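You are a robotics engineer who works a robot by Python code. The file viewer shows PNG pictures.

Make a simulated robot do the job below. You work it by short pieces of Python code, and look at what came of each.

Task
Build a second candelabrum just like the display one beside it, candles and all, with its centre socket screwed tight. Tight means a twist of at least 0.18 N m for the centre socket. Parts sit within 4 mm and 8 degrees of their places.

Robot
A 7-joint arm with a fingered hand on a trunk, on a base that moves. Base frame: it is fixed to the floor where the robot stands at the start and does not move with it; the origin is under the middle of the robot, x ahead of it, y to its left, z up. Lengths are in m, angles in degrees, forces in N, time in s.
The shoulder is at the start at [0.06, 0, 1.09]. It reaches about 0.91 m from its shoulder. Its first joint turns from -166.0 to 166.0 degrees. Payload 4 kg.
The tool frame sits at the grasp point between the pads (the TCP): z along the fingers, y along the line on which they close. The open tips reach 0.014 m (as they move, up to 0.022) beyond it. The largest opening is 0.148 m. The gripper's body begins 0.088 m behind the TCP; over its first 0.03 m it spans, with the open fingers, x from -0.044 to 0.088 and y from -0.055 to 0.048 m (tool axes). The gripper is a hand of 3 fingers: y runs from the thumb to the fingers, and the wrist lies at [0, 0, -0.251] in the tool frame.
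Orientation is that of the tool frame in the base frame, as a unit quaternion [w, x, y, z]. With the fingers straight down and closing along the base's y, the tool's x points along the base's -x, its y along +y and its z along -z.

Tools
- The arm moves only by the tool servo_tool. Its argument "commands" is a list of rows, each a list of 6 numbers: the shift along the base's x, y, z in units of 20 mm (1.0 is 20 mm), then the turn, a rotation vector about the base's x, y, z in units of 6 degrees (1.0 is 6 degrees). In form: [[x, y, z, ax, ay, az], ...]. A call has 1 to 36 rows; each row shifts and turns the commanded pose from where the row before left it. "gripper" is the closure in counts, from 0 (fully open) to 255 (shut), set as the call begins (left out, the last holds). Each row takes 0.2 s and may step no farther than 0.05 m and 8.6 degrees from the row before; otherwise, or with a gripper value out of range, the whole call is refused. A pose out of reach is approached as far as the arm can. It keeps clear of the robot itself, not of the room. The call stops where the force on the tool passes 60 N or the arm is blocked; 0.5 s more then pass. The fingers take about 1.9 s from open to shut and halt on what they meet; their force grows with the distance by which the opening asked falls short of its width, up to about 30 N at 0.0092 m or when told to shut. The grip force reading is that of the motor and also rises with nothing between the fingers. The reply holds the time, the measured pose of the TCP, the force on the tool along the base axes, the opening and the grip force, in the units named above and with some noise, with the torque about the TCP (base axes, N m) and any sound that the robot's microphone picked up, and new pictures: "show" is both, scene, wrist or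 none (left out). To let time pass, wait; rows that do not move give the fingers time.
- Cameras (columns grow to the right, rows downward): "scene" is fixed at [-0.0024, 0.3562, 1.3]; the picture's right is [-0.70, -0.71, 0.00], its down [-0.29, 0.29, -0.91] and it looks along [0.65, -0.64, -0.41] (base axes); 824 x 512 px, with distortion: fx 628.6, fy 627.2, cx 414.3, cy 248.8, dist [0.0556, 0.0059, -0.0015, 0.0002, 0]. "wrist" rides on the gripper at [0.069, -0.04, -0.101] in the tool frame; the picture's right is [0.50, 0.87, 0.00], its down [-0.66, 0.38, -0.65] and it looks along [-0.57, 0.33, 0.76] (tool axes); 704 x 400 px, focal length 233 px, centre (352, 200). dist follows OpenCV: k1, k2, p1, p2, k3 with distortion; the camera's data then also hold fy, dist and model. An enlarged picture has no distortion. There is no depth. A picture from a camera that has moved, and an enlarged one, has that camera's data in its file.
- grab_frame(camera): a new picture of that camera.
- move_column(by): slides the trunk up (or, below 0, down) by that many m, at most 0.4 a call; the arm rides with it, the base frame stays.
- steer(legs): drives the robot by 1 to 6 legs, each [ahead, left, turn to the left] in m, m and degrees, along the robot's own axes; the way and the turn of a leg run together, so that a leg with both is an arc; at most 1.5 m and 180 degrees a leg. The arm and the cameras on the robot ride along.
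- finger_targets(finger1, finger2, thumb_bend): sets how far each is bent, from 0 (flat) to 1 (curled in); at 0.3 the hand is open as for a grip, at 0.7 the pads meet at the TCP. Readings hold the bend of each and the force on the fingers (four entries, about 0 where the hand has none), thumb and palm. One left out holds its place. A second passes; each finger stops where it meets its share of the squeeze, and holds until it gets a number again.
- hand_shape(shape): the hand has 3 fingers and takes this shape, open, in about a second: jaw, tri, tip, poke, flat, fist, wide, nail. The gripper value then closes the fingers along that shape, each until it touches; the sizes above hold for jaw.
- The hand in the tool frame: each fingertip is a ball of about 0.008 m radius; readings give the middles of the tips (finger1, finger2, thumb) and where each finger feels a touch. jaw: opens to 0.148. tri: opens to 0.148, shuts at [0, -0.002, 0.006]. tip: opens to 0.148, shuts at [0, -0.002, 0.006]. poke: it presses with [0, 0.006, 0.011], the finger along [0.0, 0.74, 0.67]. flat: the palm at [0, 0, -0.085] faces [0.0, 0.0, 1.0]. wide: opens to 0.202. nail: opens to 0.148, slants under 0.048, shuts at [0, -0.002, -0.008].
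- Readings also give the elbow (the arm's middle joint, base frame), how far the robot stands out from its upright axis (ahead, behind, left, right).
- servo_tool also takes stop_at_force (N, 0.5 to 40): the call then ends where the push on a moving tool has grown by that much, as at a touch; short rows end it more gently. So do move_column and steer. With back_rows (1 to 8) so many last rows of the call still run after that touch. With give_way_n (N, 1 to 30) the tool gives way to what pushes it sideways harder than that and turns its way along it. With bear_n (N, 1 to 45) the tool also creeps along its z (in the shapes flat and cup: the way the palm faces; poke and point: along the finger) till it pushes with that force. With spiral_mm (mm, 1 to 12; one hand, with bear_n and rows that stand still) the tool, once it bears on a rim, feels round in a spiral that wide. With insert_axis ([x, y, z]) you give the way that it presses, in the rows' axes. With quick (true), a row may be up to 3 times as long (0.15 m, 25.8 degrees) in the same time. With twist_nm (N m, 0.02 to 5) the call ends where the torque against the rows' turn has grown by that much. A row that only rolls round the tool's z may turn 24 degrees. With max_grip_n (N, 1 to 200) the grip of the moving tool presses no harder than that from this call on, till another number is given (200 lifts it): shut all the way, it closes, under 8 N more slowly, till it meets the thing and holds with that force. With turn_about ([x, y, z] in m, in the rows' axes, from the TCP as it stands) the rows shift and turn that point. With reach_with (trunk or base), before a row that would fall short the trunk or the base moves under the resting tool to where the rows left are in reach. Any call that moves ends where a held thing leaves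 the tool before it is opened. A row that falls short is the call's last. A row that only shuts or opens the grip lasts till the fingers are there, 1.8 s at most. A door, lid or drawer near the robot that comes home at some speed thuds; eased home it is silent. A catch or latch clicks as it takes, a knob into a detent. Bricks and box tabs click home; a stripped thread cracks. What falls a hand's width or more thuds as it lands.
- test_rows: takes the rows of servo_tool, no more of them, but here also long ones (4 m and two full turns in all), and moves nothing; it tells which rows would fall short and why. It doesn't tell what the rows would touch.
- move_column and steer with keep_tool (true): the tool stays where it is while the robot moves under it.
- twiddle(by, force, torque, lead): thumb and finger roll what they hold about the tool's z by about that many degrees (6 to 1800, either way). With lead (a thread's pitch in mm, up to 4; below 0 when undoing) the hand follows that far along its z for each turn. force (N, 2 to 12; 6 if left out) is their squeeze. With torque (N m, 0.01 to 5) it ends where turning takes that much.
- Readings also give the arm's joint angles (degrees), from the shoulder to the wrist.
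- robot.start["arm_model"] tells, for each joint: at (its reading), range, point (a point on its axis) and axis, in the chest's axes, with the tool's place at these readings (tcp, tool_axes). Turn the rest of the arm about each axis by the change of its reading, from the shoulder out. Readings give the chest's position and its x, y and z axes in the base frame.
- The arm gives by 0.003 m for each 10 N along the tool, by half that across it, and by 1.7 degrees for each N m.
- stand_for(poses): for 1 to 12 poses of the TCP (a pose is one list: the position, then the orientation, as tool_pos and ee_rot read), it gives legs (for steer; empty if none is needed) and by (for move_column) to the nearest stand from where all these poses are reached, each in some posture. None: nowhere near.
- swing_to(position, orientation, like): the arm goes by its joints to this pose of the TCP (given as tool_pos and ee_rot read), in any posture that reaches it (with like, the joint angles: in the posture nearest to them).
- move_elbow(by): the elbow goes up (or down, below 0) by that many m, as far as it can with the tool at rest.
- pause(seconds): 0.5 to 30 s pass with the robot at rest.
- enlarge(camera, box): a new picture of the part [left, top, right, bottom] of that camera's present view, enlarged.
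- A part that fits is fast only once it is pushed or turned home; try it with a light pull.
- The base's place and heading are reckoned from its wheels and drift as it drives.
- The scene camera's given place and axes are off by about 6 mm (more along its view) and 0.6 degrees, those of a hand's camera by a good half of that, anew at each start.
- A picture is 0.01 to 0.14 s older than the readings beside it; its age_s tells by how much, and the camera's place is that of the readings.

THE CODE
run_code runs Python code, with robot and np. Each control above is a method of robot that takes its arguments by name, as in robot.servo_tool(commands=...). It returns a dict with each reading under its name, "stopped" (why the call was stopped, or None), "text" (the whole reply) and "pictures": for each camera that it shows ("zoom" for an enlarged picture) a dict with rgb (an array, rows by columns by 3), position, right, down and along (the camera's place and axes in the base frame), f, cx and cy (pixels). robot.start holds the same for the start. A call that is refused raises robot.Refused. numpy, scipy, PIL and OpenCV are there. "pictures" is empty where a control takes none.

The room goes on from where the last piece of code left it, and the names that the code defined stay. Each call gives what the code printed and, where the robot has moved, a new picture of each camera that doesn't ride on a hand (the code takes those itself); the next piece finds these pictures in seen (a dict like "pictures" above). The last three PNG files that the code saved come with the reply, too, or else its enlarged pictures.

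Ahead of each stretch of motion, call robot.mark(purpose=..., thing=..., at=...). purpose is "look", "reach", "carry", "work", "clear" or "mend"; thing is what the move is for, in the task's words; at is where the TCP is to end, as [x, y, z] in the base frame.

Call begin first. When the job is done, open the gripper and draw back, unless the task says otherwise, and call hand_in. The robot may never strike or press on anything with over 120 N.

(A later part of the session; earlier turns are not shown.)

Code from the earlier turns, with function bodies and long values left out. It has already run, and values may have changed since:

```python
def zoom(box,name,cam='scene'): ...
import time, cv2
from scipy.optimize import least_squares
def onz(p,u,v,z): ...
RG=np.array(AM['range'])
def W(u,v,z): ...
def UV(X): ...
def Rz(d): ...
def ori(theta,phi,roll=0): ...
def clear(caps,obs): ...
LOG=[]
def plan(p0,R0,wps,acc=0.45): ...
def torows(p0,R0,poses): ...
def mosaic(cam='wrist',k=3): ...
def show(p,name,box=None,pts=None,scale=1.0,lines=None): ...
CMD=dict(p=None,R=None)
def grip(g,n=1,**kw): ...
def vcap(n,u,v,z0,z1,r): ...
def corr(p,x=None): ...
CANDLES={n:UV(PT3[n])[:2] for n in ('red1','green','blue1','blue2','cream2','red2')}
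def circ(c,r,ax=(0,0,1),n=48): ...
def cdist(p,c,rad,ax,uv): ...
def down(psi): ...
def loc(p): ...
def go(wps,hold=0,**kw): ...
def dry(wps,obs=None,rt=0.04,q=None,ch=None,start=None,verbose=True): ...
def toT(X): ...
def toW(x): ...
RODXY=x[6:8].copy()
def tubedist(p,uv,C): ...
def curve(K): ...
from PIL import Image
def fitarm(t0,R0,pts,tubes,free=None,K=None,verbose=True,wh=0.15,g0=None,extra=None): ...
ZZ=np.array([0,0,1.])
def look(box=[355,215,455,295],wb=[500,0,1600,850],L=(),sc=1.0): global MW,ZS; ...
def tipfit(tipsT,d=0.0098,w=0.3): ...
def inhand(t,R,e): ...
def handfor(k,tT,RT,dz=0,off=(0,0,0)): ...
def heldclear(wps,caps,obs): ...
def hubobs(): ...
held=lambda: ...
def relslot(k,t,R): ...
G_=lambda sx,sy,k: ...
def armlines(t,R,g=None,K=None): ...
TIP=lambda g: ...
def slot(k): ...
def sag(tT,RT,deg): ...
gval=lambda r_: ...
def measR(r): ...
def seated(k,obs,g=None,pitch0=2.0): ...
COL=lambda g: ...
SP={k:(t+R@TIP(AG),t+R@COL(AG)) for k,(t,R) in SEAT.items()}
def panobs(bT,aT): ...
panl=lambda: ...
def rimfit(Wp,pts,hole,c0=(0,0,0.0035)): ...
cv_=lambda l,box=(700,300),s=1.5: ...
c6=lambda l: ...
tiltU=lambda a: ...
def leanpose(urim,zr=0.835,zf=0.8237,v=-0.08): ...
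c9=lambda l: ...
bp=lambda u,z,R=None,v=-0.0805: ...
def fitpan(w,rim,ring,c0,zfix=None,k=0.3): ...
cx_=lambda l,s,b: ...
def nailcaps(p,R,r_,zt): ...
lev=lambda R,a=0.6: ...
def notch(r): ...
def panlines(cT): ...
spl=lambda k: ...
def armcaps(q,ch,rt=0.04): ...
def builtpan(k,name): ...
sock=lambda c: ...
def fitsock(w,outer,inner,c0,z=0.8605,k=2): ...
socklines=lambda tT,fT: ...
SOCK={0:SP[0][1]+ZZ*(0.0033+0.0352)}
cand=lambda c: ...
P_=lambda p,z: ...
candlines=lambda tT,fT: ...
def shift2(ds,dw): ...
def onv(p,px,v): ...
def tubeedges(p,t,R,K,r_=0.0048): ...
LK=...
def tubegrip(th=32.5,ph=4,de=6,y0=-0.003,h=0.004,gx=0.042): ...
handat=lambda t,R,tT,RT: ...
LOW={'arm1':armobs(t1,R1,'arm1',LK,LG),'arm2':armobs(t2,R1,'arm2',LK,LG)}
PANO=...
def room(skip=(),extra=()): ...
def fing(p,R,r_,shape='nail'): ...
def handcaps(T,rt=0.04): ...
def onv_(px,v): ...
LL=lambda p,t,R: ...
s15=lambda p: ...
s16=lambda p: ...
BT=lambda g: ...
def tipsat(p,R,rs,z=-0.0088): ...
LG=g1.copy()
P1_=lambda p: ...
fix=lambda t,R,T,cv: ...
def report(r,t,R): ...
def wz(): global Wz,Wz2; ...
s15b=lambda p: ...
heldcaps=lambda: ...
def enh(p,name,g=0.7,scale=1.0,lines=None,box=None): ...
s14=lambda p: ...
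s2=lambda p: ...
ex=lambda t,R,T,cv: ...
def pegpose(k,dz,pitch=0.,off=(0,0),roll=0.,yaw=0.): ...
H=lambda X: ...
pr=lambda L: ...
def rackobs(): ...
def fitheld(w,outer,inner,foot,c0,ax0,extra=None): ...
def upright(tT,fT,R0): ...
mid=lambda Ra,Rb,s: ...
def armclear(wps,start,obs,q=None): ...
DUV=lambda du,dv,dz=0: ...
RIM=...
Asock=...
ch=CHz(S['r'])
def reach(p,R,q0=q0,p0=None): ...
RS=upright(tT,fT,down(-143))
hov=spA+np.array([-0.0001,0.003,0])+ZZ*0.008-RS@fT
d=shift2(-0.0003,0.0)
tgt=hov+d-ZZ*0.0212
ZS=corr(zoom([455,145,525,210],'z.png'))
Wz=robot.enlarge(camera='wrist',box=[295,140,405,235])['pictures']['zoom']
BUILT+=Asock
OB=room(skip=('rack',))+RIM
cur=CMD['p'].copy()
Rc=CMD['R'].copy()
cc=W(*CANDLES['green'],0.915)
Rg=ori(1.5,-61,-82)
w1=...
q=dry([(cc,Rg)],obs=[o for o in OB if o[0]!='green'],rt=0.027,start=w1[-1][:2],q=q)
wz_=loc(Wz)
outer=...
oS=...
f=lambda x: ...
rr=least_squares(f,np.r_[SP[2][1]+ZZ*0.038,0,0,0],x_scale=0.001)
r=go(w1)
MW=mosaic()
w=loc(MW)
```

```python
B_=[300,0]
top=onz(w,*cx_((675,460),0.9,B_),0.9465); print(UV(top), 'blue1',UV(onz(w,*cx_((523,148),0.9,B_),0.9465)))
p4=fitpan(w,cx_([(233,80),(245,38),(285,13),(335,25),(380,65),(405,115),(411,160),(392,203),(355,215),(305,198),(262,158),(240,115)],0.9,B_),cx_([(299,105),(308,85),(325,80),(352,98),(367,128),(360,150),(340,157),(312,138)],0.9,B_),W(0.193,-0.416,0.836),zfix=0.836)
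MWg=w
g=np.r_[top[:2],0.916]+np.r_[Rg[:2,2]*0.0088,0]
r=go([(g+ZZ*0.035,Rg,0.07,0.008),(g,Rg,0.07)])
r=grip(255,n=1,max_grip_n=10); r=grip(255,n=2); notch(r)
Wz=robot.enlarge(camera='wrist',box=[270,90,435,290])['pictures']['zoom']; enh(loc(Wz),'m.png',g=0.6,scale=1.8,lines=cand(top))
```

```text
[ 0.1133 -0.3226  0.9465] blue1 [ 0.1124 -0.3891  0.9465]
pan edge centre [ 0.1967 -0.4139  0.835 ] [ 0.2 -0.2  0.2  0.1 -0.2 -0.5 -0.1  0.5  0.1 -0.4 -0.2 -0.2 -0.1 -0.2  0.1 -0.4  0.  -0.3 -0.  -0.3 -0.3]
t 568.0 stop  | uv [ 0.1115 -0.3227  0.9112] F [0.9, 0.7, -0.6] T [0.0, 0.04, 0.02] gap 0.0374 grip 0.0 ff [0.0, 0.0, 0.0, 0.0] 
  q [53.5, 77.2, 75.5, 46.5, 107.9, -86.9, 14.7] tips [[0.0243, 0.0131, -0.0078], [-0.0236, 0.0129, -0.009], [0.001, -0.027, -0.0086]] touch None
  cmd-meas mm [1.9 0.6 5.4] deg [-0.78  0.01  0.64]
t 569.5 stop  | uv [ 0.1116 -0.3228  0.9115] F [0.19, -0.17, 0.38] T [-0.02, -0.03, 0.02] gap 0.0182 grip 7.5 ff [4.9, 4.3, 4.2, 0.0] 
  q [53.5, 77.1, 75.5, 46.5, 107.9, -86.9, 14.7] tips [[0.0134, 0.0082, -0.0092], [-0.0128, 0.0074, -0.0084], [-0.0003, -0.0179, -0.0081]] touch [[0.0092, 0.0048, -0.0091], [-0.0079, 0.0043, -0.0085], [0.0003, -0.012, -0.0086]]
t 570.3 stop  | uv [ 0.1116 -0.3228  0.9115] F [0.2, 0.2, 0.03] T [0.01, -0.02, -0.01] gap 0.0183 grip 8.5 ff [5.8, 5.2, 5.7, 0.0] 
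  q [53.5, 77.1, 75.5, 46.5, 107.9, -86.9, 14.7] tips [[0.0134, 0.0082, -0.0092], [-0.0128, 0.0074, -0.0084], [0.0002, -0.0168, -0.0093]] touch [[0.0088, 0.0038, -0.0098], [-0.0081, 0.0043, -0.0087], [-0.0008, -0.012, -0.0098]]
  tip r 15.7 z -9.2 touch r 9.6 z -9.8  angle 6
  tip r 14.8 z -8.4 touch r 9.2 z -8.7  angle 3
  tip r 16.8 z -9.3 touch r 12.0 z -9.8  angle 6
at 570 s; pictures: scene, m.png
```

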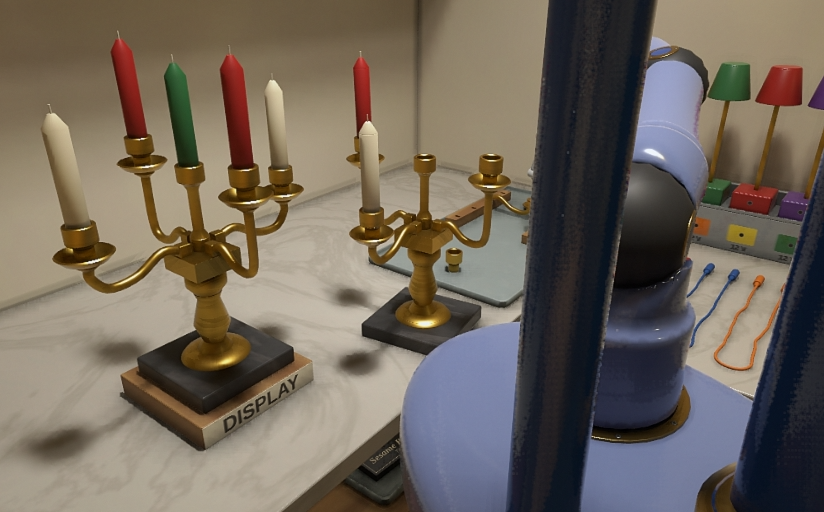

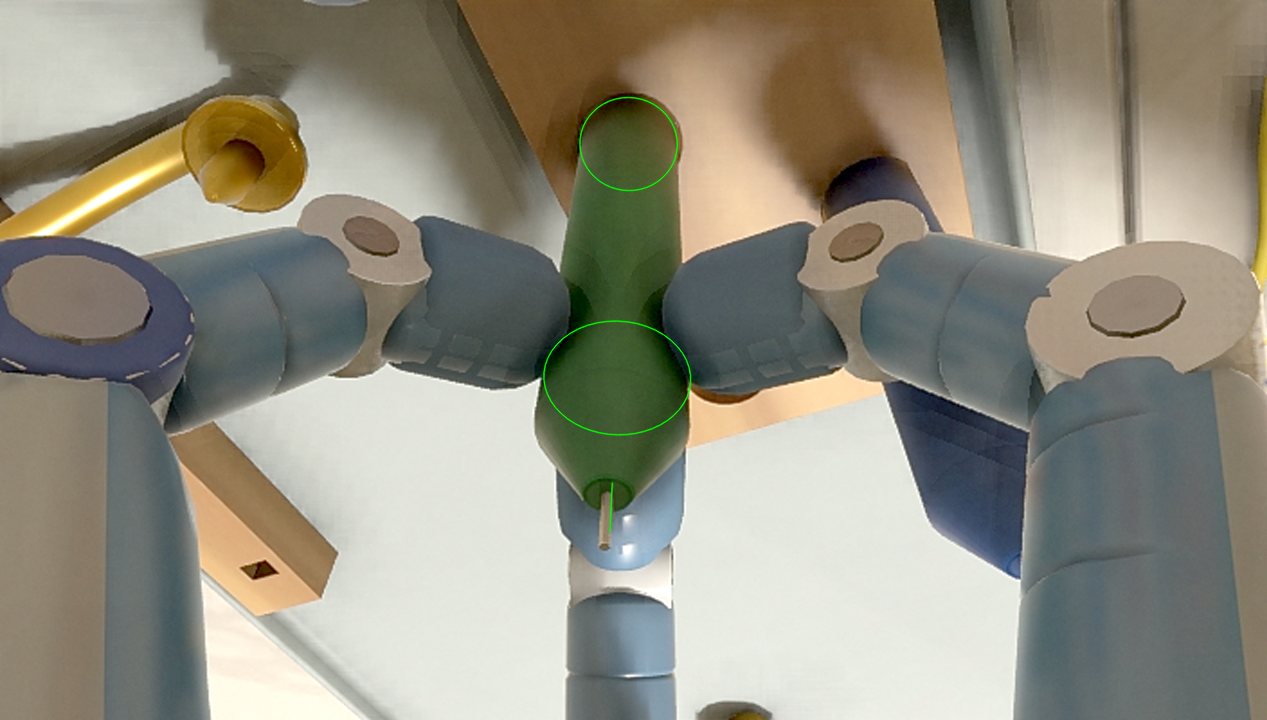

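```python
tT=toT(np.r_[top[:2],0.9475]); fT=toT(np.r_[top[:2],0.8265]); print(tT,fT)
CANDLES.pop('green',None); OB=room(skip=('rack',))+RIM
SOCK['c']=np.r_[RODXY,1.0755]
RS=upright(tT,fT,down(-143)); hov=SOCK['c']+DUV(0.0,0.0015)+ZZ*0.011-RS@fT
wps=[(g+ZZ*0.055,Rg,0.1,0.012),(g+DUV(0.002,0.05,0.125),Rg,0.2),(W(0.10,-0.08,1.18),mid(Rg,RS,0.7),0.235),(hov+DUV(-0.004,-0.03,0.028),RS,0.22,0.02),(hov+ZZ*0.012,RS,0.1,0.008),(hov,RS,0.06)]
q=dry(wps,obs=OB,rt=0.017); armclear(wps,(CMD['p'],CMD['R']),OB)
heldclear(wps,[('cand',tT,fT-np.array([0,0,0.01]),0.0102)],[o for o in OB if o[0] not in('ccup','crack')])
q=dry([(hov-ZZ*0.03,RS)],obs=OB,rt=0.025,start=(hov,RS),q=q)
```

```text
[ 0.0001 -0.0006 -0.0315] [-0.0004  0.0025  0.0895]
rows 18 ikerr 0.0000 clear 0.0134 ('f1m', 'blue2') q_end [ 76.  34. 117. 104. 148. -93.  68.] elbow [-0.219  0.054  1.378] margin [ 88.  42.  30.  37.  15.  13. 104.] maxstep 8.0
 test: every row is in reach
  arm links (np.float64(0.0933), 'wrist', 'blue2')
 held clear (np.float64(0.0208), 'cand', 'cstem')
rows 3 ikerr 0.0000 clear 0.0601 ('thm', 'Bcandle') q_end [ 76.  35. 116. 109. 147. -88.  70.] elbow [-0.221  0.048  1.374] margin [ 88.  83.  30.  38.  16.  24. 102.] maxstep 2.0
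at 570 s; pictures: scene
```

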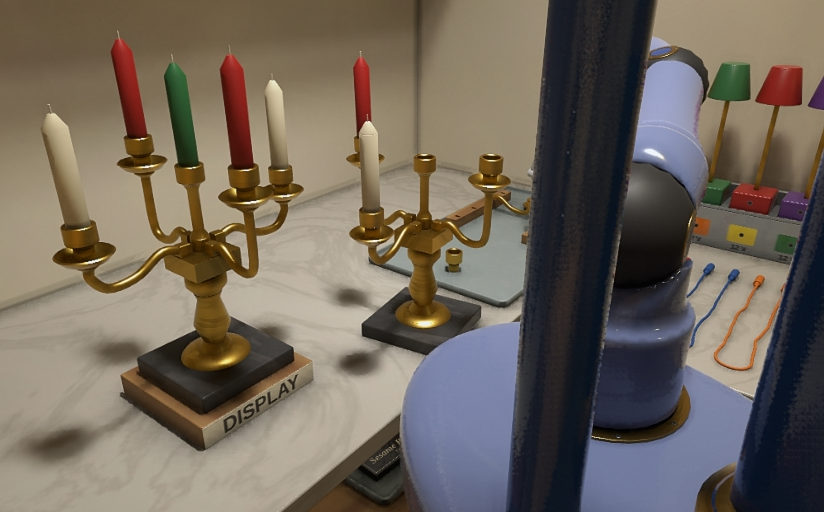

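```python
robot.mark(purpose='carry',thing='green candle into the centre socket',at=[float(x) for x in hov-ZZ*0.029])
r=go(wps); notch(r)
MW=mosaic()
Wz=robot.enlarge(camera='wrist',box=[305,85,400,165])['pictures']['zoom']; enh(loc(Wz),'m.png',g=0.6,scale=1.6,lines=candlines(tT,fT)+sock(SOCK['c']))
ZS=corr(zoom([375,60,475,185],'z.png')); enh(ZS,'z.png',g=0.7,scale=2,lines=candlines(tT,fT)+sock(SOCK['c']))
```

```text
t 574.4 stop  | uv [0.0953 0.116  1.1733] F [-0.2, -0.1, -0.4] T [-0.01, 0.0, 0.02] gap 0.0182 grip 10.0 ff [6.7, 6.6, 7.8, 0.0] 
  q [76.1, 35.1, 118.0, 104.9, 147.2, -92.9, 68.8] tips [[0.0141, 0.0064, -0.0092], [-0.0128, 0.0065, -0.0103], [0.0002, -0.0168, -0.0093]] touch [[0.0089, 0.0038, -0.0088], [-0.0085, 0.0033, -0.0075], [0.0, -0.0124, -0.0094]]
  cmd-meas mm [3.2 1.3 2.7] deg [-0.91  0.03  0.67]
  tip r 15.5 z -9.2 touch r 9.7 z -8.8  angle -4
  tip r 14.4 z -10.3 touch r 9.1 z -7.5  angle -28
  tip r 16.8 z -9.3 touch r 12.4 z -9.4  angle 1
at 574 s; pictures: scene, m.png, z.png
```

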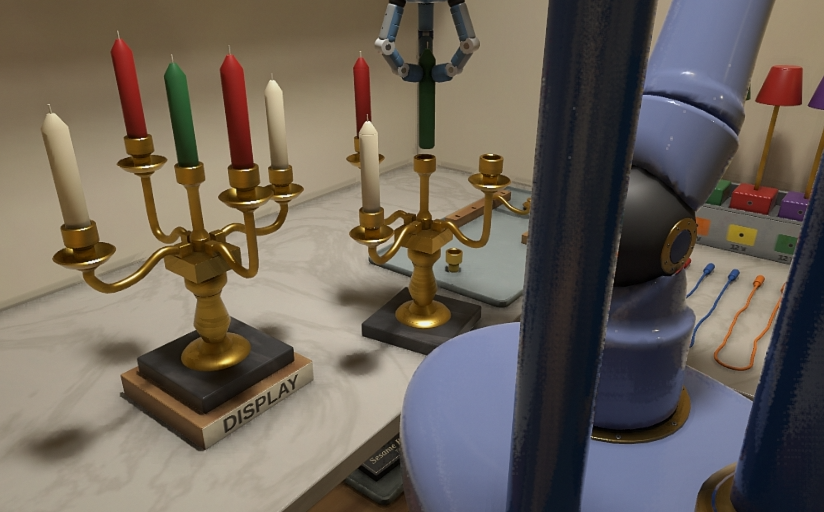

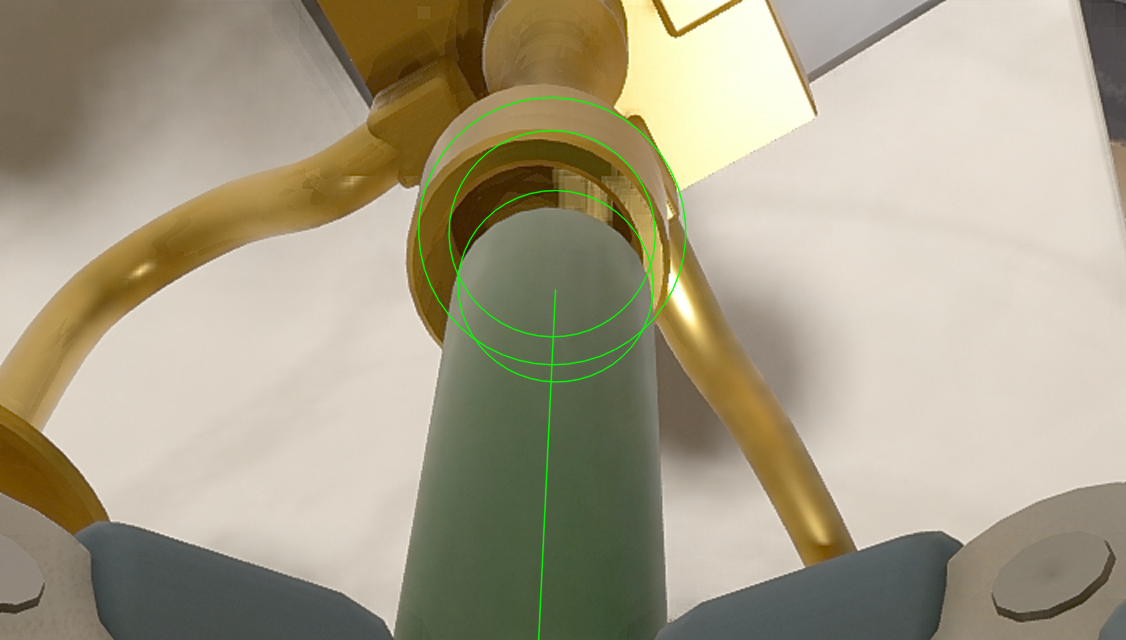

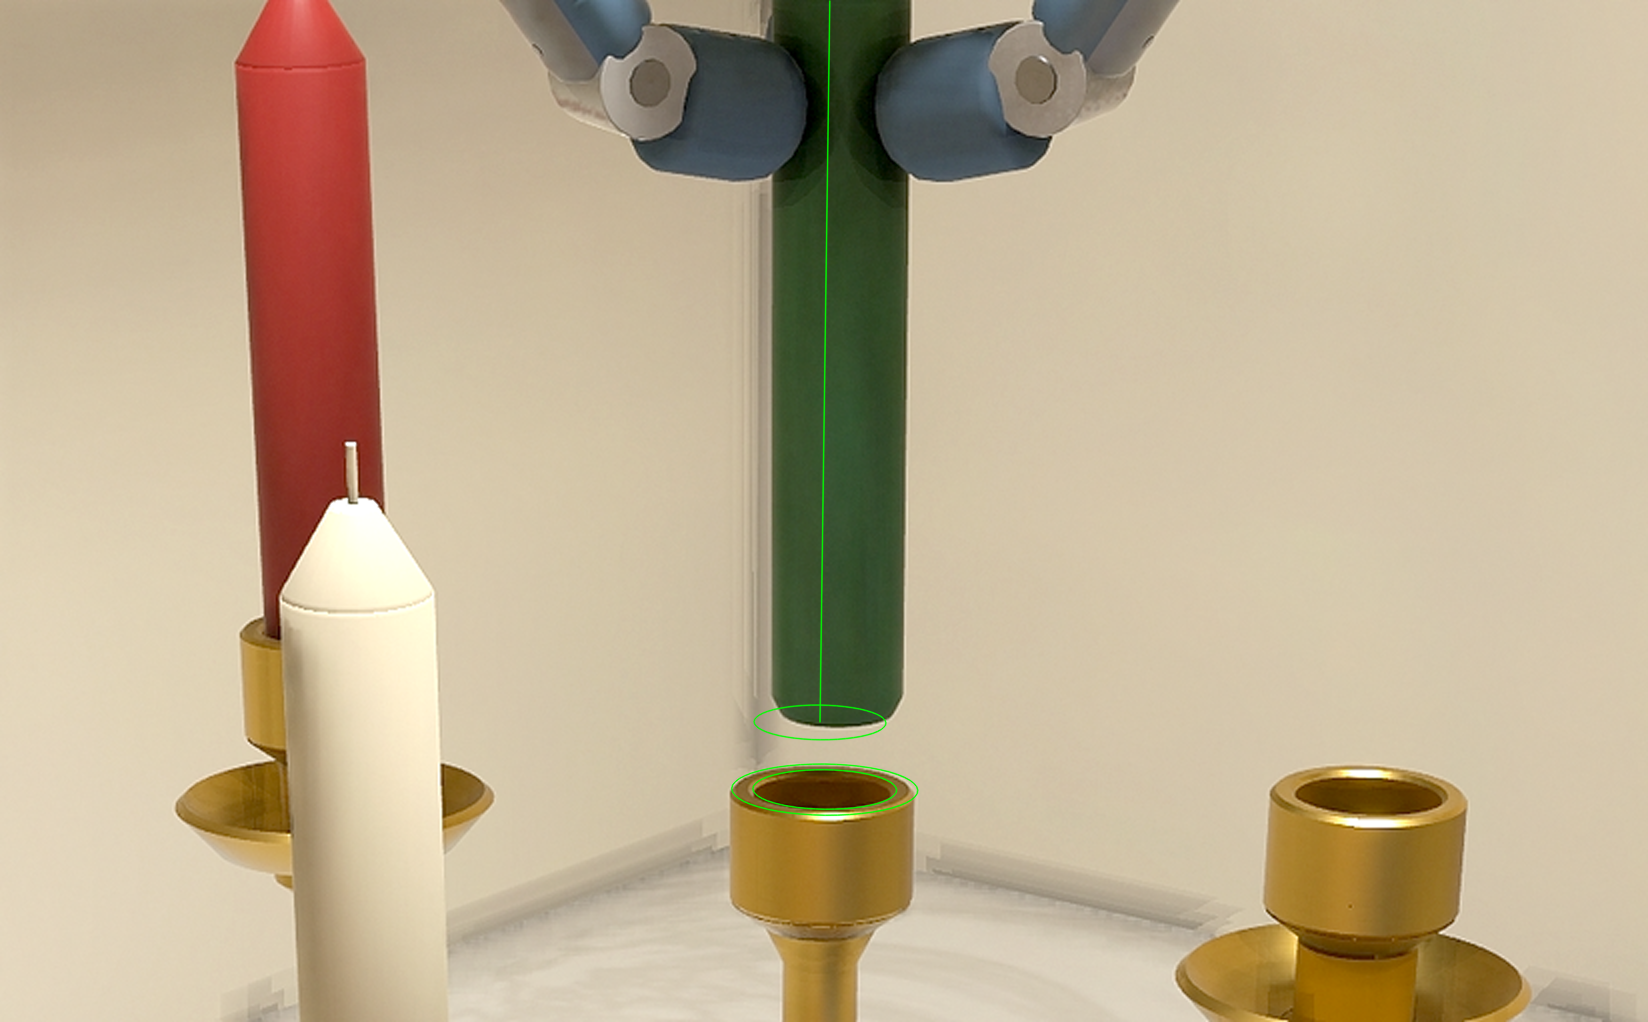

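```python
d=shift2(-0.002,-0.0012)
r=go([(hov+d-ZZ*0.006,RS,0.025,0.003),(hov+d-ZZ*0.0335,RS,0.022)],stop_at_force=3.2); notch(r)
ZS=corr(zoom([385,115,465,185],'z.png')); enh(ZS,'z.png',g=0.7,scale=1.2,lines=candlines(tT,fT)+sock(SOCK['c']))
print(UV(toW(fT)),(toW(fT)[2]-SOCK['c'][2])*1000)
```

```text
shift mm [1.6 1.2] cond 1.7
t 576.8 stop stopped in row 8: the force on the tool changed by as much as was asked; the commanded pos | uv [0.0976 0.118  1.1424] F [-0.7, -0.5, -0.3] T [-0.02, -0.01, 0.02] gap 0.0181 grip 10.1 ff [7.8, 6.1, 8.6, 0.0] 
  q [75.6, 35.9, 115.8, 109.6, 145.8, -88.2, 70.0] tips [[0.0141, 0.0064, -0.0092], [-0.0126, 0.0067, -0.0088], [0.0002, -0.0168, -0.0093]] touch [[0.0089, 0.004, -0.0087], [-0.0075, 0.0029, -0.0079], [-0.0005, -0.0118, -0.0096]]
  stopped at [0.1004 0.1174 1.1463] short of the end by mm [ 0.   0.  -3.8]
  tip r 15.5 z -9.2 touch r 9.8 z -8.7  angle -5
  tip r 14.3 z -8.8 touch r 8.0 z -7.9  angle -8
  tip r 16.8 z -9.3 touch r 11.8 z -9.6  angle 3
[0.1002 0.1176 1.0568] -18.73184632831726
at 577 s; pictures: scene, z.png
```

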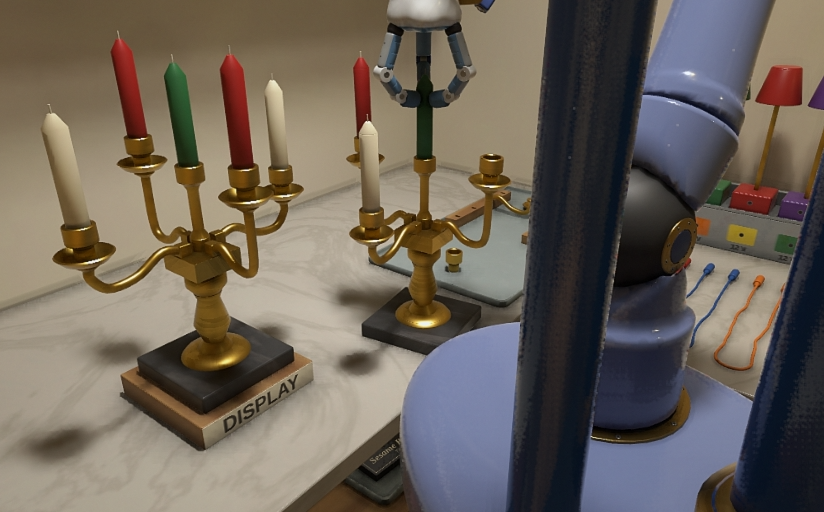

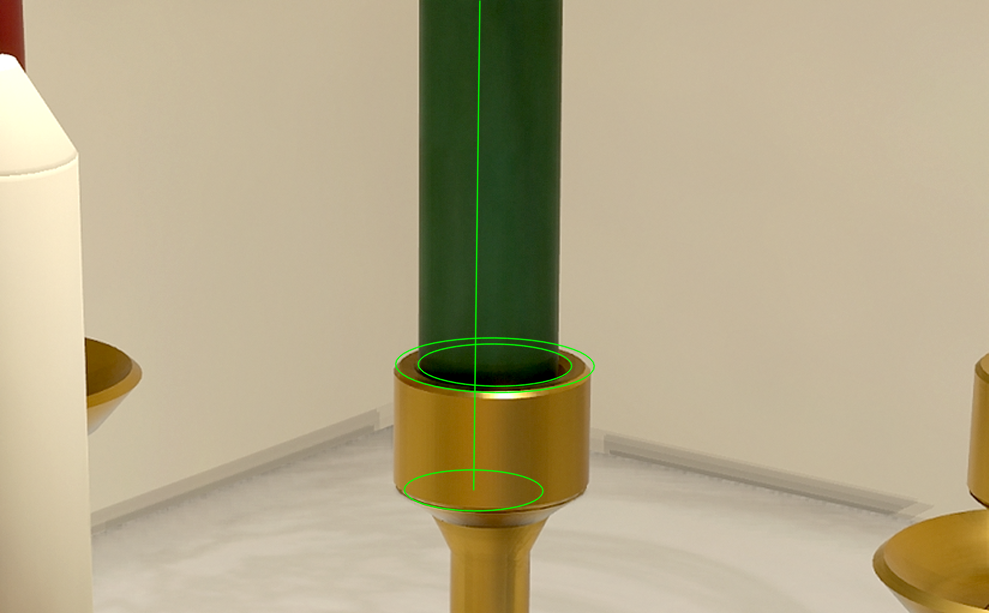

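```python
BUILT+=[vcap('Ccandle',*UV(RODXY),1.07,1.172,0.0105),vcap('Ccandle',*UV(RODXY),1.172,1.186,0.002)]
PANO['pan4']=[('pan4',a,b_,0.002) for a,b_ in zip(circ(p4,0.0245,ZZ,10)[:-1],circ(p4,0.0245,ZZ,10)[1:])]
OB=room(skip=('rack',))+RIM
FLOOR=0.8255
def TT(p,R): T=np.eye(4); T[:3,:3]=R; T[:3,3]=p; return T
def floorclear(p,R,rt): return min((round(min(a[2],b_[2])-r_-FLOOR,4),n) for n,a,b_,r_ in fing(p,R,rt))
ta=W(0.2768,-0.3586,0.8452); R2=Rz(188.45+0.0)
t_,R_=tubegrip(ph=0,de=0,y0=-0.0025,h=0.0037,gx=0.040); p_,Rh_=handat(ta,R2,t_,R_); print('reference floor',floorclear(p_,Rh_,0.022))
q0=np.array([42.2,87.3,79.1,32.9,100.8,-85.1,-39.1])
for th in (32.5,30,28):
  for ph in (-8,-5,-2,0,5):
    t_,R_=tubegrip(th=th,ph=ph,de=-60,y0=0.0025,h=0.0037,gx=0.040); p_,Rh_=handat(ta,R2,t_,R_)
    q,e=reach(p_,Rh_,q0)
    print(th,ph,'wrist',UV(p_-Rh_[:,2]*0.251).round(3),'err %.4f'%e,q.round(0),'floor',floorclear(p_,Rh_,0.022),clear(armcaps(q,ch,0.022),[o for o in OB if not o[0].startswith('arm2')]),clear(handcaps(TT(p_,Rh_),0.022)[:11],LOW['arm2']))
```

```text
reference floor (np.float64(0.0003), 'f2m')
32.5 -8 wrist [ 0.106 -0.39   1.052] err 0.0330 [ 37.  94. 100.   6. 114. -78. -97.] floor (np.float64(0.0029), 'f2m') (np.float64(0.0099), 'wrist', 'blue1') (np.float64(0.0174), 'palmrim', 'arm2')
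32.5 -5 wrist [ 0.105 -0.378  1.053] err 0.0223 [ 44.  95.  98.  20. 111. -73. -89.] floor (np.float64(0.002), 'f2m') (np.float64(0.0102), 'wrist', 'blue1') (np.float64(0.017), 'palmrim', 'arm2')
32.5 -2 wrist [ 0.105 -0.365  1.054] err 0.0118 [ 37.  94.  98.   6. 112. -73. -95.] floor (np.float64(0.001), 'f2m') (np.float64(0.0112), 'wrist', 'blue1') (np.float64(0.0168), 'palmrim', 'arm2')
32.5 0 wrist [ 0.105 -0.356  1.054] err 0.0027 [ 41.  94.  96.  14. 111. -70. -90.] floor (np.float64(0.0003), 'f2m') (np.float64(0.0121), 'wrist', 'blue1') (np.float64(0.0168), 'palmrim', 'arm2')
32.5 5 wrist [ 0.105 -0.335  1.053] err 0.0000 [ 51.  94.  92.  37. 105. -61. -76.] floor (np.float64(-0.0014), 'f2m') (np.float64(0.0132), 'th', 'arack') (np.float64(0.0171), 'palmrim', 'arm2')
30 -8 wrist [ 0.115 -0.39   1.058] err 0.0365 [ 37.  94.  98.   6. 113. -79. -95.] floor (np.float64(0.0045), 'f2m') (np.float64(0.0152), 'wrist', 'blue1') (np.float64(0.0193), 'palmrim', 'arm2')
30 -5 wrist [ 0.114 -0.378  1.059] err 0.0256 [ 36.  93.  98.   5. 111. -77. -95.] floor (np.float64(0.0036), 'f2m') (np.float64(0.0159), 'wrist', 'blue1') (np.float64(0.0189), 'palmrim', 'arm2')
30 -2 wrist [ 0.114 -0.365  1.06 ] err 0.0155 [ 36.  93.  97.   6. 111. -74. -94.] floor (np.float64(0.0025), 'f2m') (np.float64(0.0136), 'f1m', 'pan4') (np.float64(0.0188), 'palmrim', 'arm2')
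30 0 wrist [ 0.114 -0.356  1.06 ] err 0.0080 [ 43.  94.  94.  21. 109. -70. -85.] floor (np.float64(0.0018), 'f2m') (np.float64(0.0133), 'f1m', 'pan4') (np.float64(0.0187), 'palmrim', 'arm2')
30 5 wrist [ 0.114 -0.335  1.059] err 0.0000 [ 48.  93.  92.  34. 105. -63. -77.] floor (np.float64(0.0001), 'f2m') (np.float64(0.0123), 'th', 'arack') (np.float64(0.019), 'palmrim', 'arm2')
28 -8 wrist [ 0.122 -0.39   1.062] err 0.0395 [ 37.  93.  96.   7. 113. -79. -93.] floor (np.float64(0.0058), 'f2m') (np.float64(0.0185), 'f2p', 'crack') (np.float64(0.0209), 'palmrim', 'arm2')
28 -5 wrist [ 0.122 -0.378  1.063] err 0.0289 [ 36.  93.  96.   6. 111. -77. -93.] floor (np.float64(0.0048), 'f2m') (np.float64(0.0177), 'f1m', 'pan4') (np.float64(0.0206), 'palmrim', 'arm2')
28 -2 wrist [ 0.121 -0.365  1.064] err 0.0187 [ 36.  93.  95.   7. 110. -75. -92.] floor (np.float64(0.0038), 'f2m') (np.float64(0.0143), 'f1m', 'pan4') (np.float64(0.0204), 'palmrim', 'arm2')
28 0 wrist [ 0.121 -0.356  1.064] err 0.0116 [ 35.  93.  95.   6. 109. -73. -92.] floor (np.float64(0.0031), 'f2m') (np.float64(0.0134), 'f1m', 'pan4') (np.float64(0.0204), 'palmrim', 'arm2')
28 5 wrist [ 0.122 -0.335  1.063] err 0.0000 [ 46.  93.  91.  30. 105. -65. -78.] floor (np.float64(0.0013), 'f2m') (np.float64(0.0116), 'th', 'arack') (np.float64(0.0207), 'palmrim', 'arm2')
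at 577 s; pictures: none, as the robot has not moved
```

```python
print(RG)
cur=CMD['p'].copy(); Rc=CMD['R'].copy()
def longrows(poses):
    return torows(CMD['p'],CMD['R'],poses)
OBR=[o for o in OB if not o[0].startswith('arm2')]
for de,y0 in ((0,-0.0025),(-60,0.0025)):
    tT,RT=tubegrip(th=30,ph=5,de=de,y0=y0,h=0.0037,gx=0.040); pg,Rg=handat(ta,R2,tT,RT)
    tTs,RTs=tubegrip(th=26.3,ph=5,de=de,y0=y0,h=0.0037,gx=0.040); tT,RT=tTs,RTs
    p1,Rr=pegpose(3,0.02,pitch=-2.5); p2,_=pegpose(3,-0.02,pitch=-2.5)
    poses=[(cur+ZZ*0.055,Rc),(W(0.10,-0.08,1.17),mid(Rc,Rg,0.4)),(pg+DUV(-0.02,0.02,0.13),Rg),(pg,Rg),(pg+DUV(-0.02,0.02,0.13),Rg),(W(0.16,-0.15,1.03),mid(Rg,Rr,0.6)),(p1,Rr),(p2,Rr)]
    print(de,robot.test_rows(commands=longrows(poses))['text'])
    q=dry([(a,b_) for a,b_ in poses[:4]],obs=OBR,rt=0.022,start=(cur,Rc))
    q=dry([(a,b_) for a,b_ in poses[4:]],obs=OBR,rt=0.012,start=poses[3],q=q)
    print(' floor',floorclear(pg,Rg,0.022))
```

```text
[[-164.  164.]
 [ -84.  118.]
 [-147.  147.]
 [   2.  147.]
 [-164.  164.]
 [-115.  115.]
 [-172.  172.]]
0 every row is in reach
fingertips at the last pose, as now bent (base frame): [[0.572, -0.247, 0.987], [0.578, -0.271, 0.976], [0.552, -0.265, 0.98]]
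rows 27 ikerr 0.0000 clear -0.0021 ('f2m', 'pan4') q_end [  46.   96.  104.   29.   93.  -67. -139.] elbow [-0.083 -0.081  1.062] margin [88. 22. 29. 27. 16. 15. 33.] maxstep 13.0
rows 20 ikerr 0.0000 clear 0.0159 ('f2m', 'pan4') q_end [  66.   95.  113.  113.  117. -101. -159.] elbow [-0.198 -0.105  1.078] margin [97. 22. 31. 31. 43. 12. 13.] maxstep 7.0
 floor (np.float64(0.0036), 'f2m')
-60 every row is in reach
fingertips at the last pose, as now bent (base frame): [[0.578, -0.258, 0.982], [0.559, -0.275, 0.975], [0.551, -0.251, 0.986]]
rows 19 ikerr 0.0000 clear 0.0006 ('f1', 'Ccandle') q_end [ 48.  96.  99.  34.  97. -65. -76.] elbow [-0.094 -0.085  1.064] margin [86. 22. 30. 32. 16. 18. 96.] maxstep 14.0
rows 20 ikerr 0.0000 clear 0.0154 ('thm', 'hub') q_end [  68.   91.  110.  114.  119.  -98. -101.] elbow [-0.211 -0.105  1.096] margin [95. 23. 33. 33. 41. 15. 71.] maxstep 7.0
 floor (np.float64(0.0001), 'f2m')
at 577 s; pictures: scene
```

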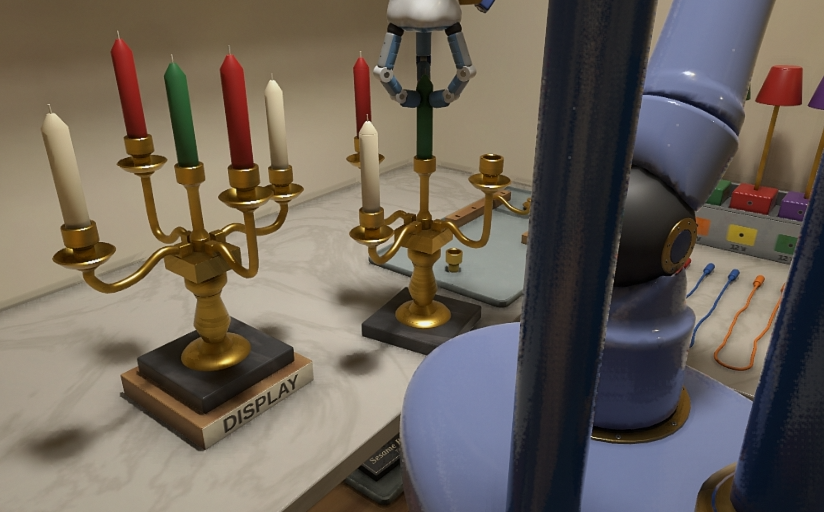

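```python
tT,RT=tubegrip(th=29,ph=5,de=-60,y0=0.0025,h=0.0037,gx=0.0395); pg,Rg=handat(ta,R2,tT,RT); print(UV(pg),floorclear(pg,Rg,0.0215))
def fineclear(wps,start,obs,rt,skiphand=()):
    wc=[(clear([c_ for c_ in handcaps(TT(p_,R_),rt) if c_[0] not in skiphand],obs),UV(p_).round(3).tolist()) for p_,R_ in plan(*start,[(w_[0],w_[1],0.06)+tuple(w_[3:]) for w_ in wps])]
    print('  fine',min(wc))
w1=[(cur+ZZ*0.058,Rc,0.1,0.012),(W(0.10,0.0,1.205),mid(Rc,Rg,0.2),0.22),(W(0.18,-0.24,1.06),mid(Rc,Rg,0.85),0.235),(pg+DUV(-0.006,0.008,0.10),Rg,0.22),(pg+ZZ*0.028,Rg,0.13)]
q=dry(w1,obs=[o for o in OB if o[0]!='Ccandle'],rt=0.024); armclear(w1,(cur,Rc),OB); fineclear(w1,(cur,Rc),[o for o in OB if o[0]!='Ccandle'],0.024); fineclear(w1[1:],w1[0][:2],OB,0.024)
q=dry([(pg,Rg,0.03)],obs=OBR,rt=0.0215,start=w1[-1][:2],q=q); fineclear([(pg,Rg)],w1[-1][:2],LOW['arm2'],0.0215,skiphand=('f1','f2','th'));  fineclear([(pg,Rg)],w1[-1][:2],LOW['arm2'],0.0215)
for r_,p_,R_ in LOG:
    if 443<r_['time_s']<456: print(r_['time_s'],UV(p_).round(4),r_['force'],r_['finger_gap'],r_['fingertips'],r_.get('touch'))
```

```text
[ 0.2399 -0.3566  0.8424] (np.float64(0.0012), 'f2m')
rows 21 ikerr 0.0000 clear 0.0121 ('f2m', 'arm2collar') q_end [ 47.  93.  99.  32.  98. -68. -76.] elbow [-0.089 -0.084  1.081] margin [88. 25. 29. 30. 15. 15. 96.] maxstep 12.0
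 test: every row is in reach
  arm links (np.float64(0.0406), 'wrist', 'blue1')
  fine ((np.float64(0.0121), 'f2m', 'arm2collar'), [0.24, -0.357, 0.87])
  fine ((np.float64(0.0121), 'f2m', 'arm2collar'), [0.24, -0.357, 0.87])
rows 5 ikerr 0.0000 clear 0.012 ('th', 'arack') q_end [ 47.  95.  98.  32.  98. -66. -77.] elbow [-0.087 -0.083  1.067] margin [117.  23.  48.  30.  66.  47.  95.] maxstep 0.0
  fine ((np.float64(0.0086), 'f2m', 'arm2'), [0.24, -0.357, 0.842])
  fine ((np.float64(-0.0002), 'f2', 'arm2'), [0.24, -0.357, 0.842])
443.5 [ 0.2356 -0.2428  0.8413] [1.1, -1.0, -0.2] 0.0106 [[0.0041, 0.0055, -0.0096], [-0.0096, 0.0049, -0.0116], [-0.0007, -0.0155, -0.0094]] [[0.0018, 0.0036, -0.0075], [-0.0052, 0.0022, -0.0072], [-0.0013, -0.0097, -0.0083]]
444.7 [ 0.2356 -0.2425  0.8414] [-0.4, 0.1, 0.7] 0.0448 [[0.0241, 0.0137, -0.0084], [-0.0223, 0.0133, -0.0083], [-0.0005, -0.0269, -0.0078]] None
445.5 [ 0.2356 -0.2394  0.8411] [0.6, 0.1, -1.0] 0.0381 [[0.0226, 0.0142, -0.008], [-0.0229, 0.0136, -0.0088], [-0.0005, -0.0269, -0.0078]] None
448.0 [ 0.2355 -0.2398  0.8412] [0.5, -1.7, 2.0] 0.0094 [[0.0032, 0.006, -0.0092], [-0.0077, 0.0039, -0.0098], [0.0002, -0.0153, -0.0095]] [[0.0026, 0.0031, -0.0074], None, [-0.0012, -0.0097, -0.0083]]
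449.4 [ 0.2356 -0.2392  0.8411] [0.3, -1.3, 0.4] 0.0284 [[0.0198, 0.0118, -0.0081], [-0.0183, 0.0108, -0.0078], [-0.0001, -0.0217, -0.0084]] [[0.0197, 0.0049, -0.0048], None, None]
451.0 [ 0.239  -0.2421  0.8419] [-0.4, -0.1, 0.3] 0.0278 [[0.0192, 0.0115, -0.0071], [-0.0183, 0.0108, -0.0078], [-0.0001, -0.0217, -0.0084]] None
453.3 [ 0.2386 -0.2423  0.8421] [-0.7, -0.7, 0.7] 0.0108 [[0.0073, 0.0071, -0.01], [-0.0069, 0.0064, -0.0097], [0.0, -0.0138, -0.0086]] [[0.0041, 0.0027, -0.0049], [-0.0054, 0.0021, -0.007], [-0.0002, -0.0092, -0.0081]]
455.4 [ 0.2382 -0.2418  0.8817] [0.2, 0.7, -0.3] 0.0108 [[0.0073, 0.0071, -0.01], [-0.0078, 0.0065, -0.0099], [0.0, -0.0138, -0.0086]] [[0.0041, 0.0027, -0.0071], [-0.0044, 0.002, -0.0065], [-0.0002, -0.009, -0.0078]]
at 577 s; pictures: scene
```

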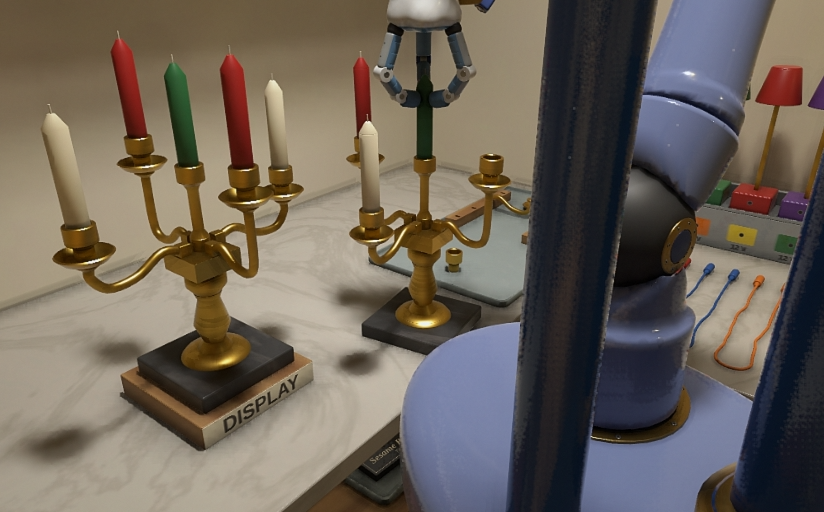

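```python
robot.mark(purpose='clear',thing='green candle',at=[float(x) for x in w1[0][0]])
r=grip(gval(0.0235))
robot.mark(purpose='reach',thing='last low arm',at=[float(x) for x in pg])
r=go(w1)
MW=mosaic(); w=loc(MW); show(w,'m.png',box=[700,150,1600,1150],scale=1.2,lines=LL(w,ta,R2))
ZS=corr(zoom([335,45,515,255],'z.png'))
```

```text
t 578.0 stop  | uv [0.0977 0.1181 1.1424] F [0.1, -0.26, 0.1] T [-0.01, -0.02, -0.03] gap 0.0298 grip 0.2 ff [0.1, 0.0, 0.1, 0.0] 
  q [75.6, 35.9, 115.8, 109.6, 145.8, -88.2, 70.0] tips [[0.0201, 0.0118, -0.0082], [-0.0203, 0.0104, -0.0083], [0.0002, -0.0226, -0.0078]] touch None
t 582.7 stop  | uv [ 0.235  -0.3559  0.8661] F [0.3, -0.1, -0.5] T [0.04, 0.04, -0.01] gap 0.0305 grip 0.1 ff [0.0, 0.0, 0.0, 0.1] 
  q [49.3, 92.6, 96.4, 35.7, 100.1, -66.5, -75.1] tips [[0.0197, 0.0119, -0.0076], [-0.0203, 0.0104, -0.0083], [0.0002, -0.0226, -0.0078]] touch None
  cmd-meas mm [4.6 0.6 4. ] deg [-0.47 -0.61  0.38]
at 583 s; pictures: scene, m.png, z.png
```

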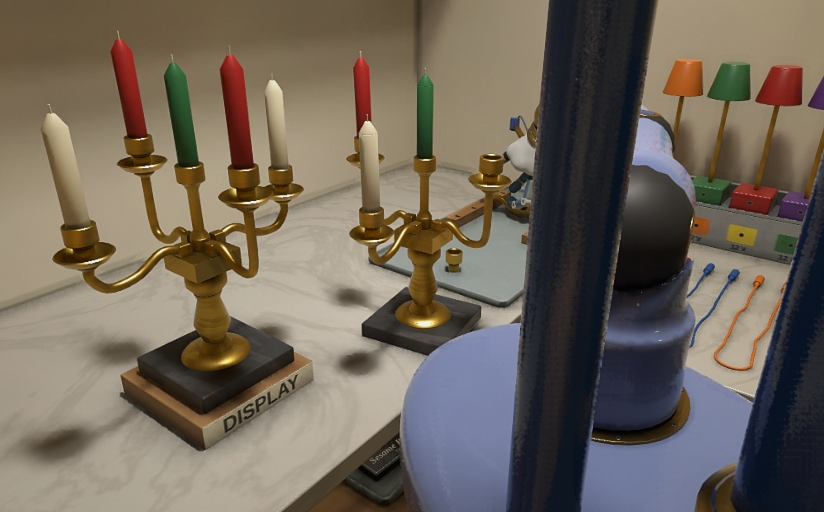

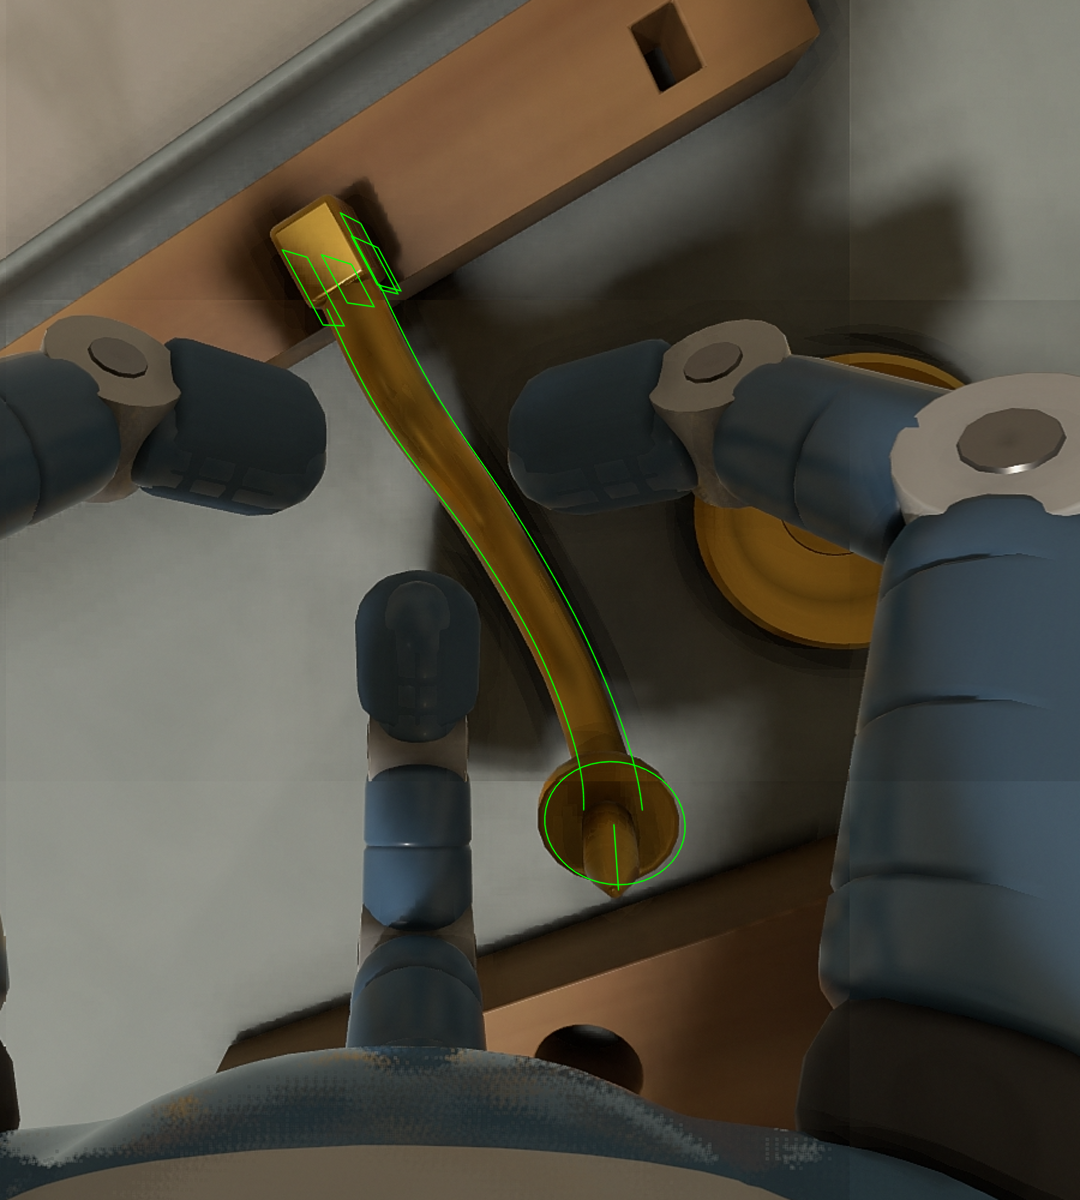

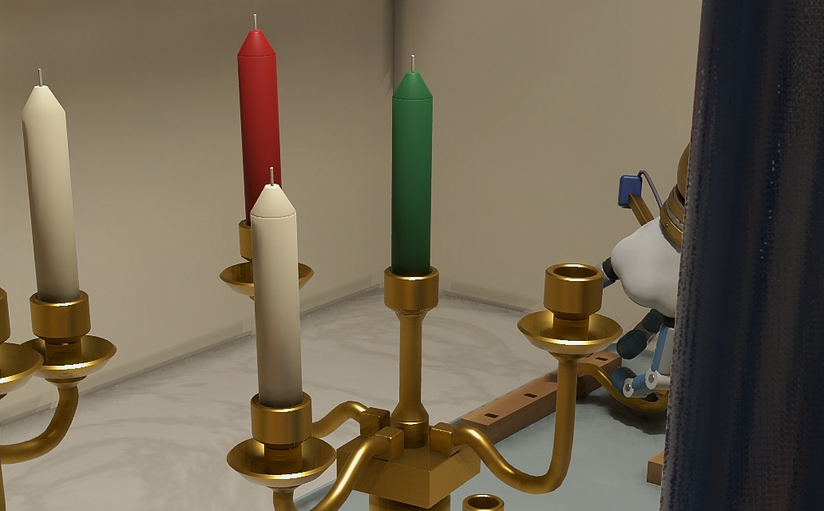

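```python
Wz=robot.enlarge(camera='wrist',box=[285,95,395,165])['pictures']['zoom']; Wz2=robot.enlarge(camera='wrist',box=[350,235,450,310])['pictures']['zoom']
ims=[np.clip((p_['rgb']/255.)**0.6*255,0,255).astype(np.uint8) for p_ in (Wz,Wz2)]
Image.fromarray(np.vstack([cv2.resize(i,None,fx=1.5,fy=1.5,interpolation=cv2.INTER_CUBIC) for i in ims])).save('m.png')
```

```text
at 583 s; pictures: m.png
```

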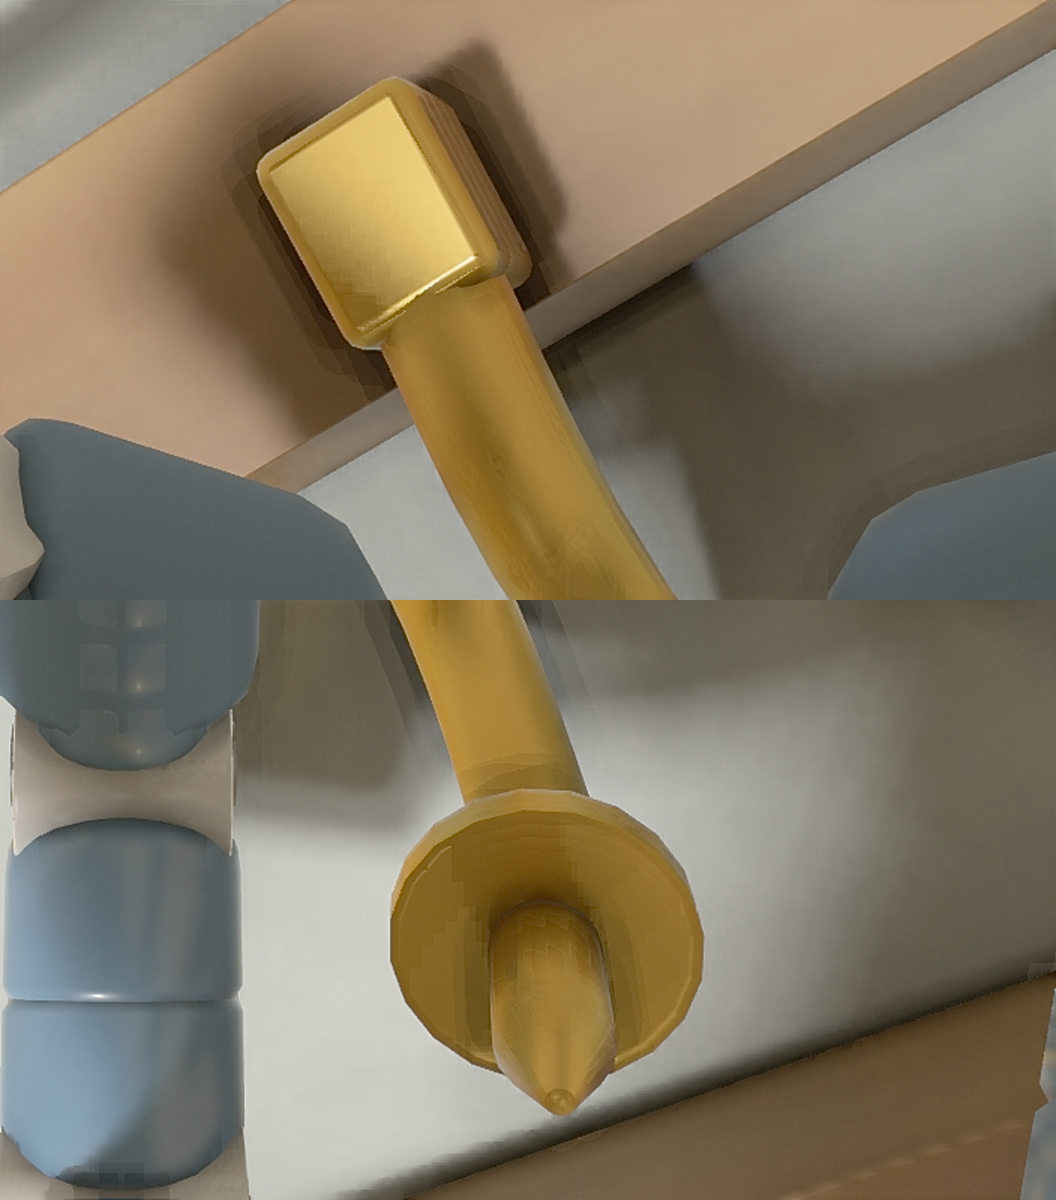

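```python
a1,a2=loc(Wz),loc(Wz2); ins=0.0009
cn=lambda sx,sy:(LG[11]+sx*(LG[0]-ins),sy*(LG[1]-ins),LG[2])
def tubeE(p,t,R,pix):
    C=curve(LK)@R.T+t; return (tubedist(p,np.array(pix,float),C)-0.0046)*0.7
def fitlow(t0,R0,a1,a2,blk,tip,col,tb1,tb2,prior=None,wh=5):
    pts=[(a1,cn(*s),s15(px)) for s,px in blk]+[(a2,(LG[6],0,LG[7]),s15b(tip))]
    def extra(t,R,T,cv):
        o=[cdist(cv(a2),t+R@[LG[6],0,LG[9]],0.0108,R[:,2],s15b(col))*0.6]
        if tb1: o.append(tubeE(cv(a1),t,R,s15(tb1)))
        if tb2: o.append(tubeE(cv(a2),t,R,s15b(tb2)))
        if prior: o.append(np.atleast_1d(prior(t,R,T,cv)))
        return np.concatenate(o)
    return fitarm(t0,R0,pts,[],K=LK,g0=LG,wh=wh,extra=extra)
blk=[((-1,1),(390,95)),((1,1),(477,255)),((1,-1),(360,333)),((-1,-1),(270,170))]
col=[(391,945),(402,1000),(440,1047),(480,1066),(630,1066),(680,1025),(701,975),(695,920),(660,855),(600,820),(530,807),(465,825),(415,875)]
tb1=[(385,350),(430,465),(495,590),(515,295),(575,425),(660,575)]; tb2=[(395,610),(435,710),(520,610),(565,720)]
tf,Rf,_,e=fitlow(ta,R2,a1,a2,blk,(561,1100),col,tb1,tb2)
tf2,Rf2,_,e=fitlow(ta,R2,a1,a2,blk,(561,1100),col,tb1,tb2,prior=lambda t,R,T,cv:[(t[2]-0.8465)*0.5,R[2,1]*0.03,(R[2,0]-0.015)*0.05])
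show(w,'m.png',box=[800,250,1400,1000],scale=1.6,lines=LL(w,tf2,Rf2))
```

```text
arm [ 0.2793 -0.3588  0.8488] axes(uv)
 [[-1.    -0.004 -0.   ]
 [ 0.004 -1.    -0.014]
 [-0.    -0.014  1.   ]] 
 hand err [ 0.  0. -0.] [-0.  0. -0.] g [  6.6   5.6  12.8   4.6   3.1  20.1 100.7  40.1   4.8  23.2  11.1   1.1] 
 res [ 0.  -0.  -0.   0.2 -0.2 -0.2  0.   0.  -0.1 -0.   0.1  0.2  0.2 -0.1 -0.1 -0.  -0.  -0.1  0.1  0.   0.2  0.1 -0.1 -0.1  0.3  0.6  0.3  0.1  0.1  0.2  0.2
  0.3  0.4]
arm [ 0.2793 -0.3586  0.8476] axes(uv)
 [[-1.    -0.001  0.018]
 [ 0.001 -1.    -0.009]
 [ 0.018 -0.009  1.   ]] 
 hand err [ 0.  0. -0.] [-0.13  0.05 -0.  ] g [  6.6   5.6  12.8   4.6   3.1  20.1 100.7  40.1   4.8  23.2  11.1   1.1] 
 res [ 0.   0.1 -0.1  0.2 -0.2 -0.2  0.2  0.2 -0.4 -0.2  0.   0.2  0.1 -0.1 -0.1 -0.1 -0.1 -0.2  0.1 -0.   0.1  0.  -0.2 -0.1  0.4  0.6  0.3  0.2  0.1  0.3  0.2
  0.2  0.3  0.6 -0.3  0.1]
at 583 s; pictures: m.png
```

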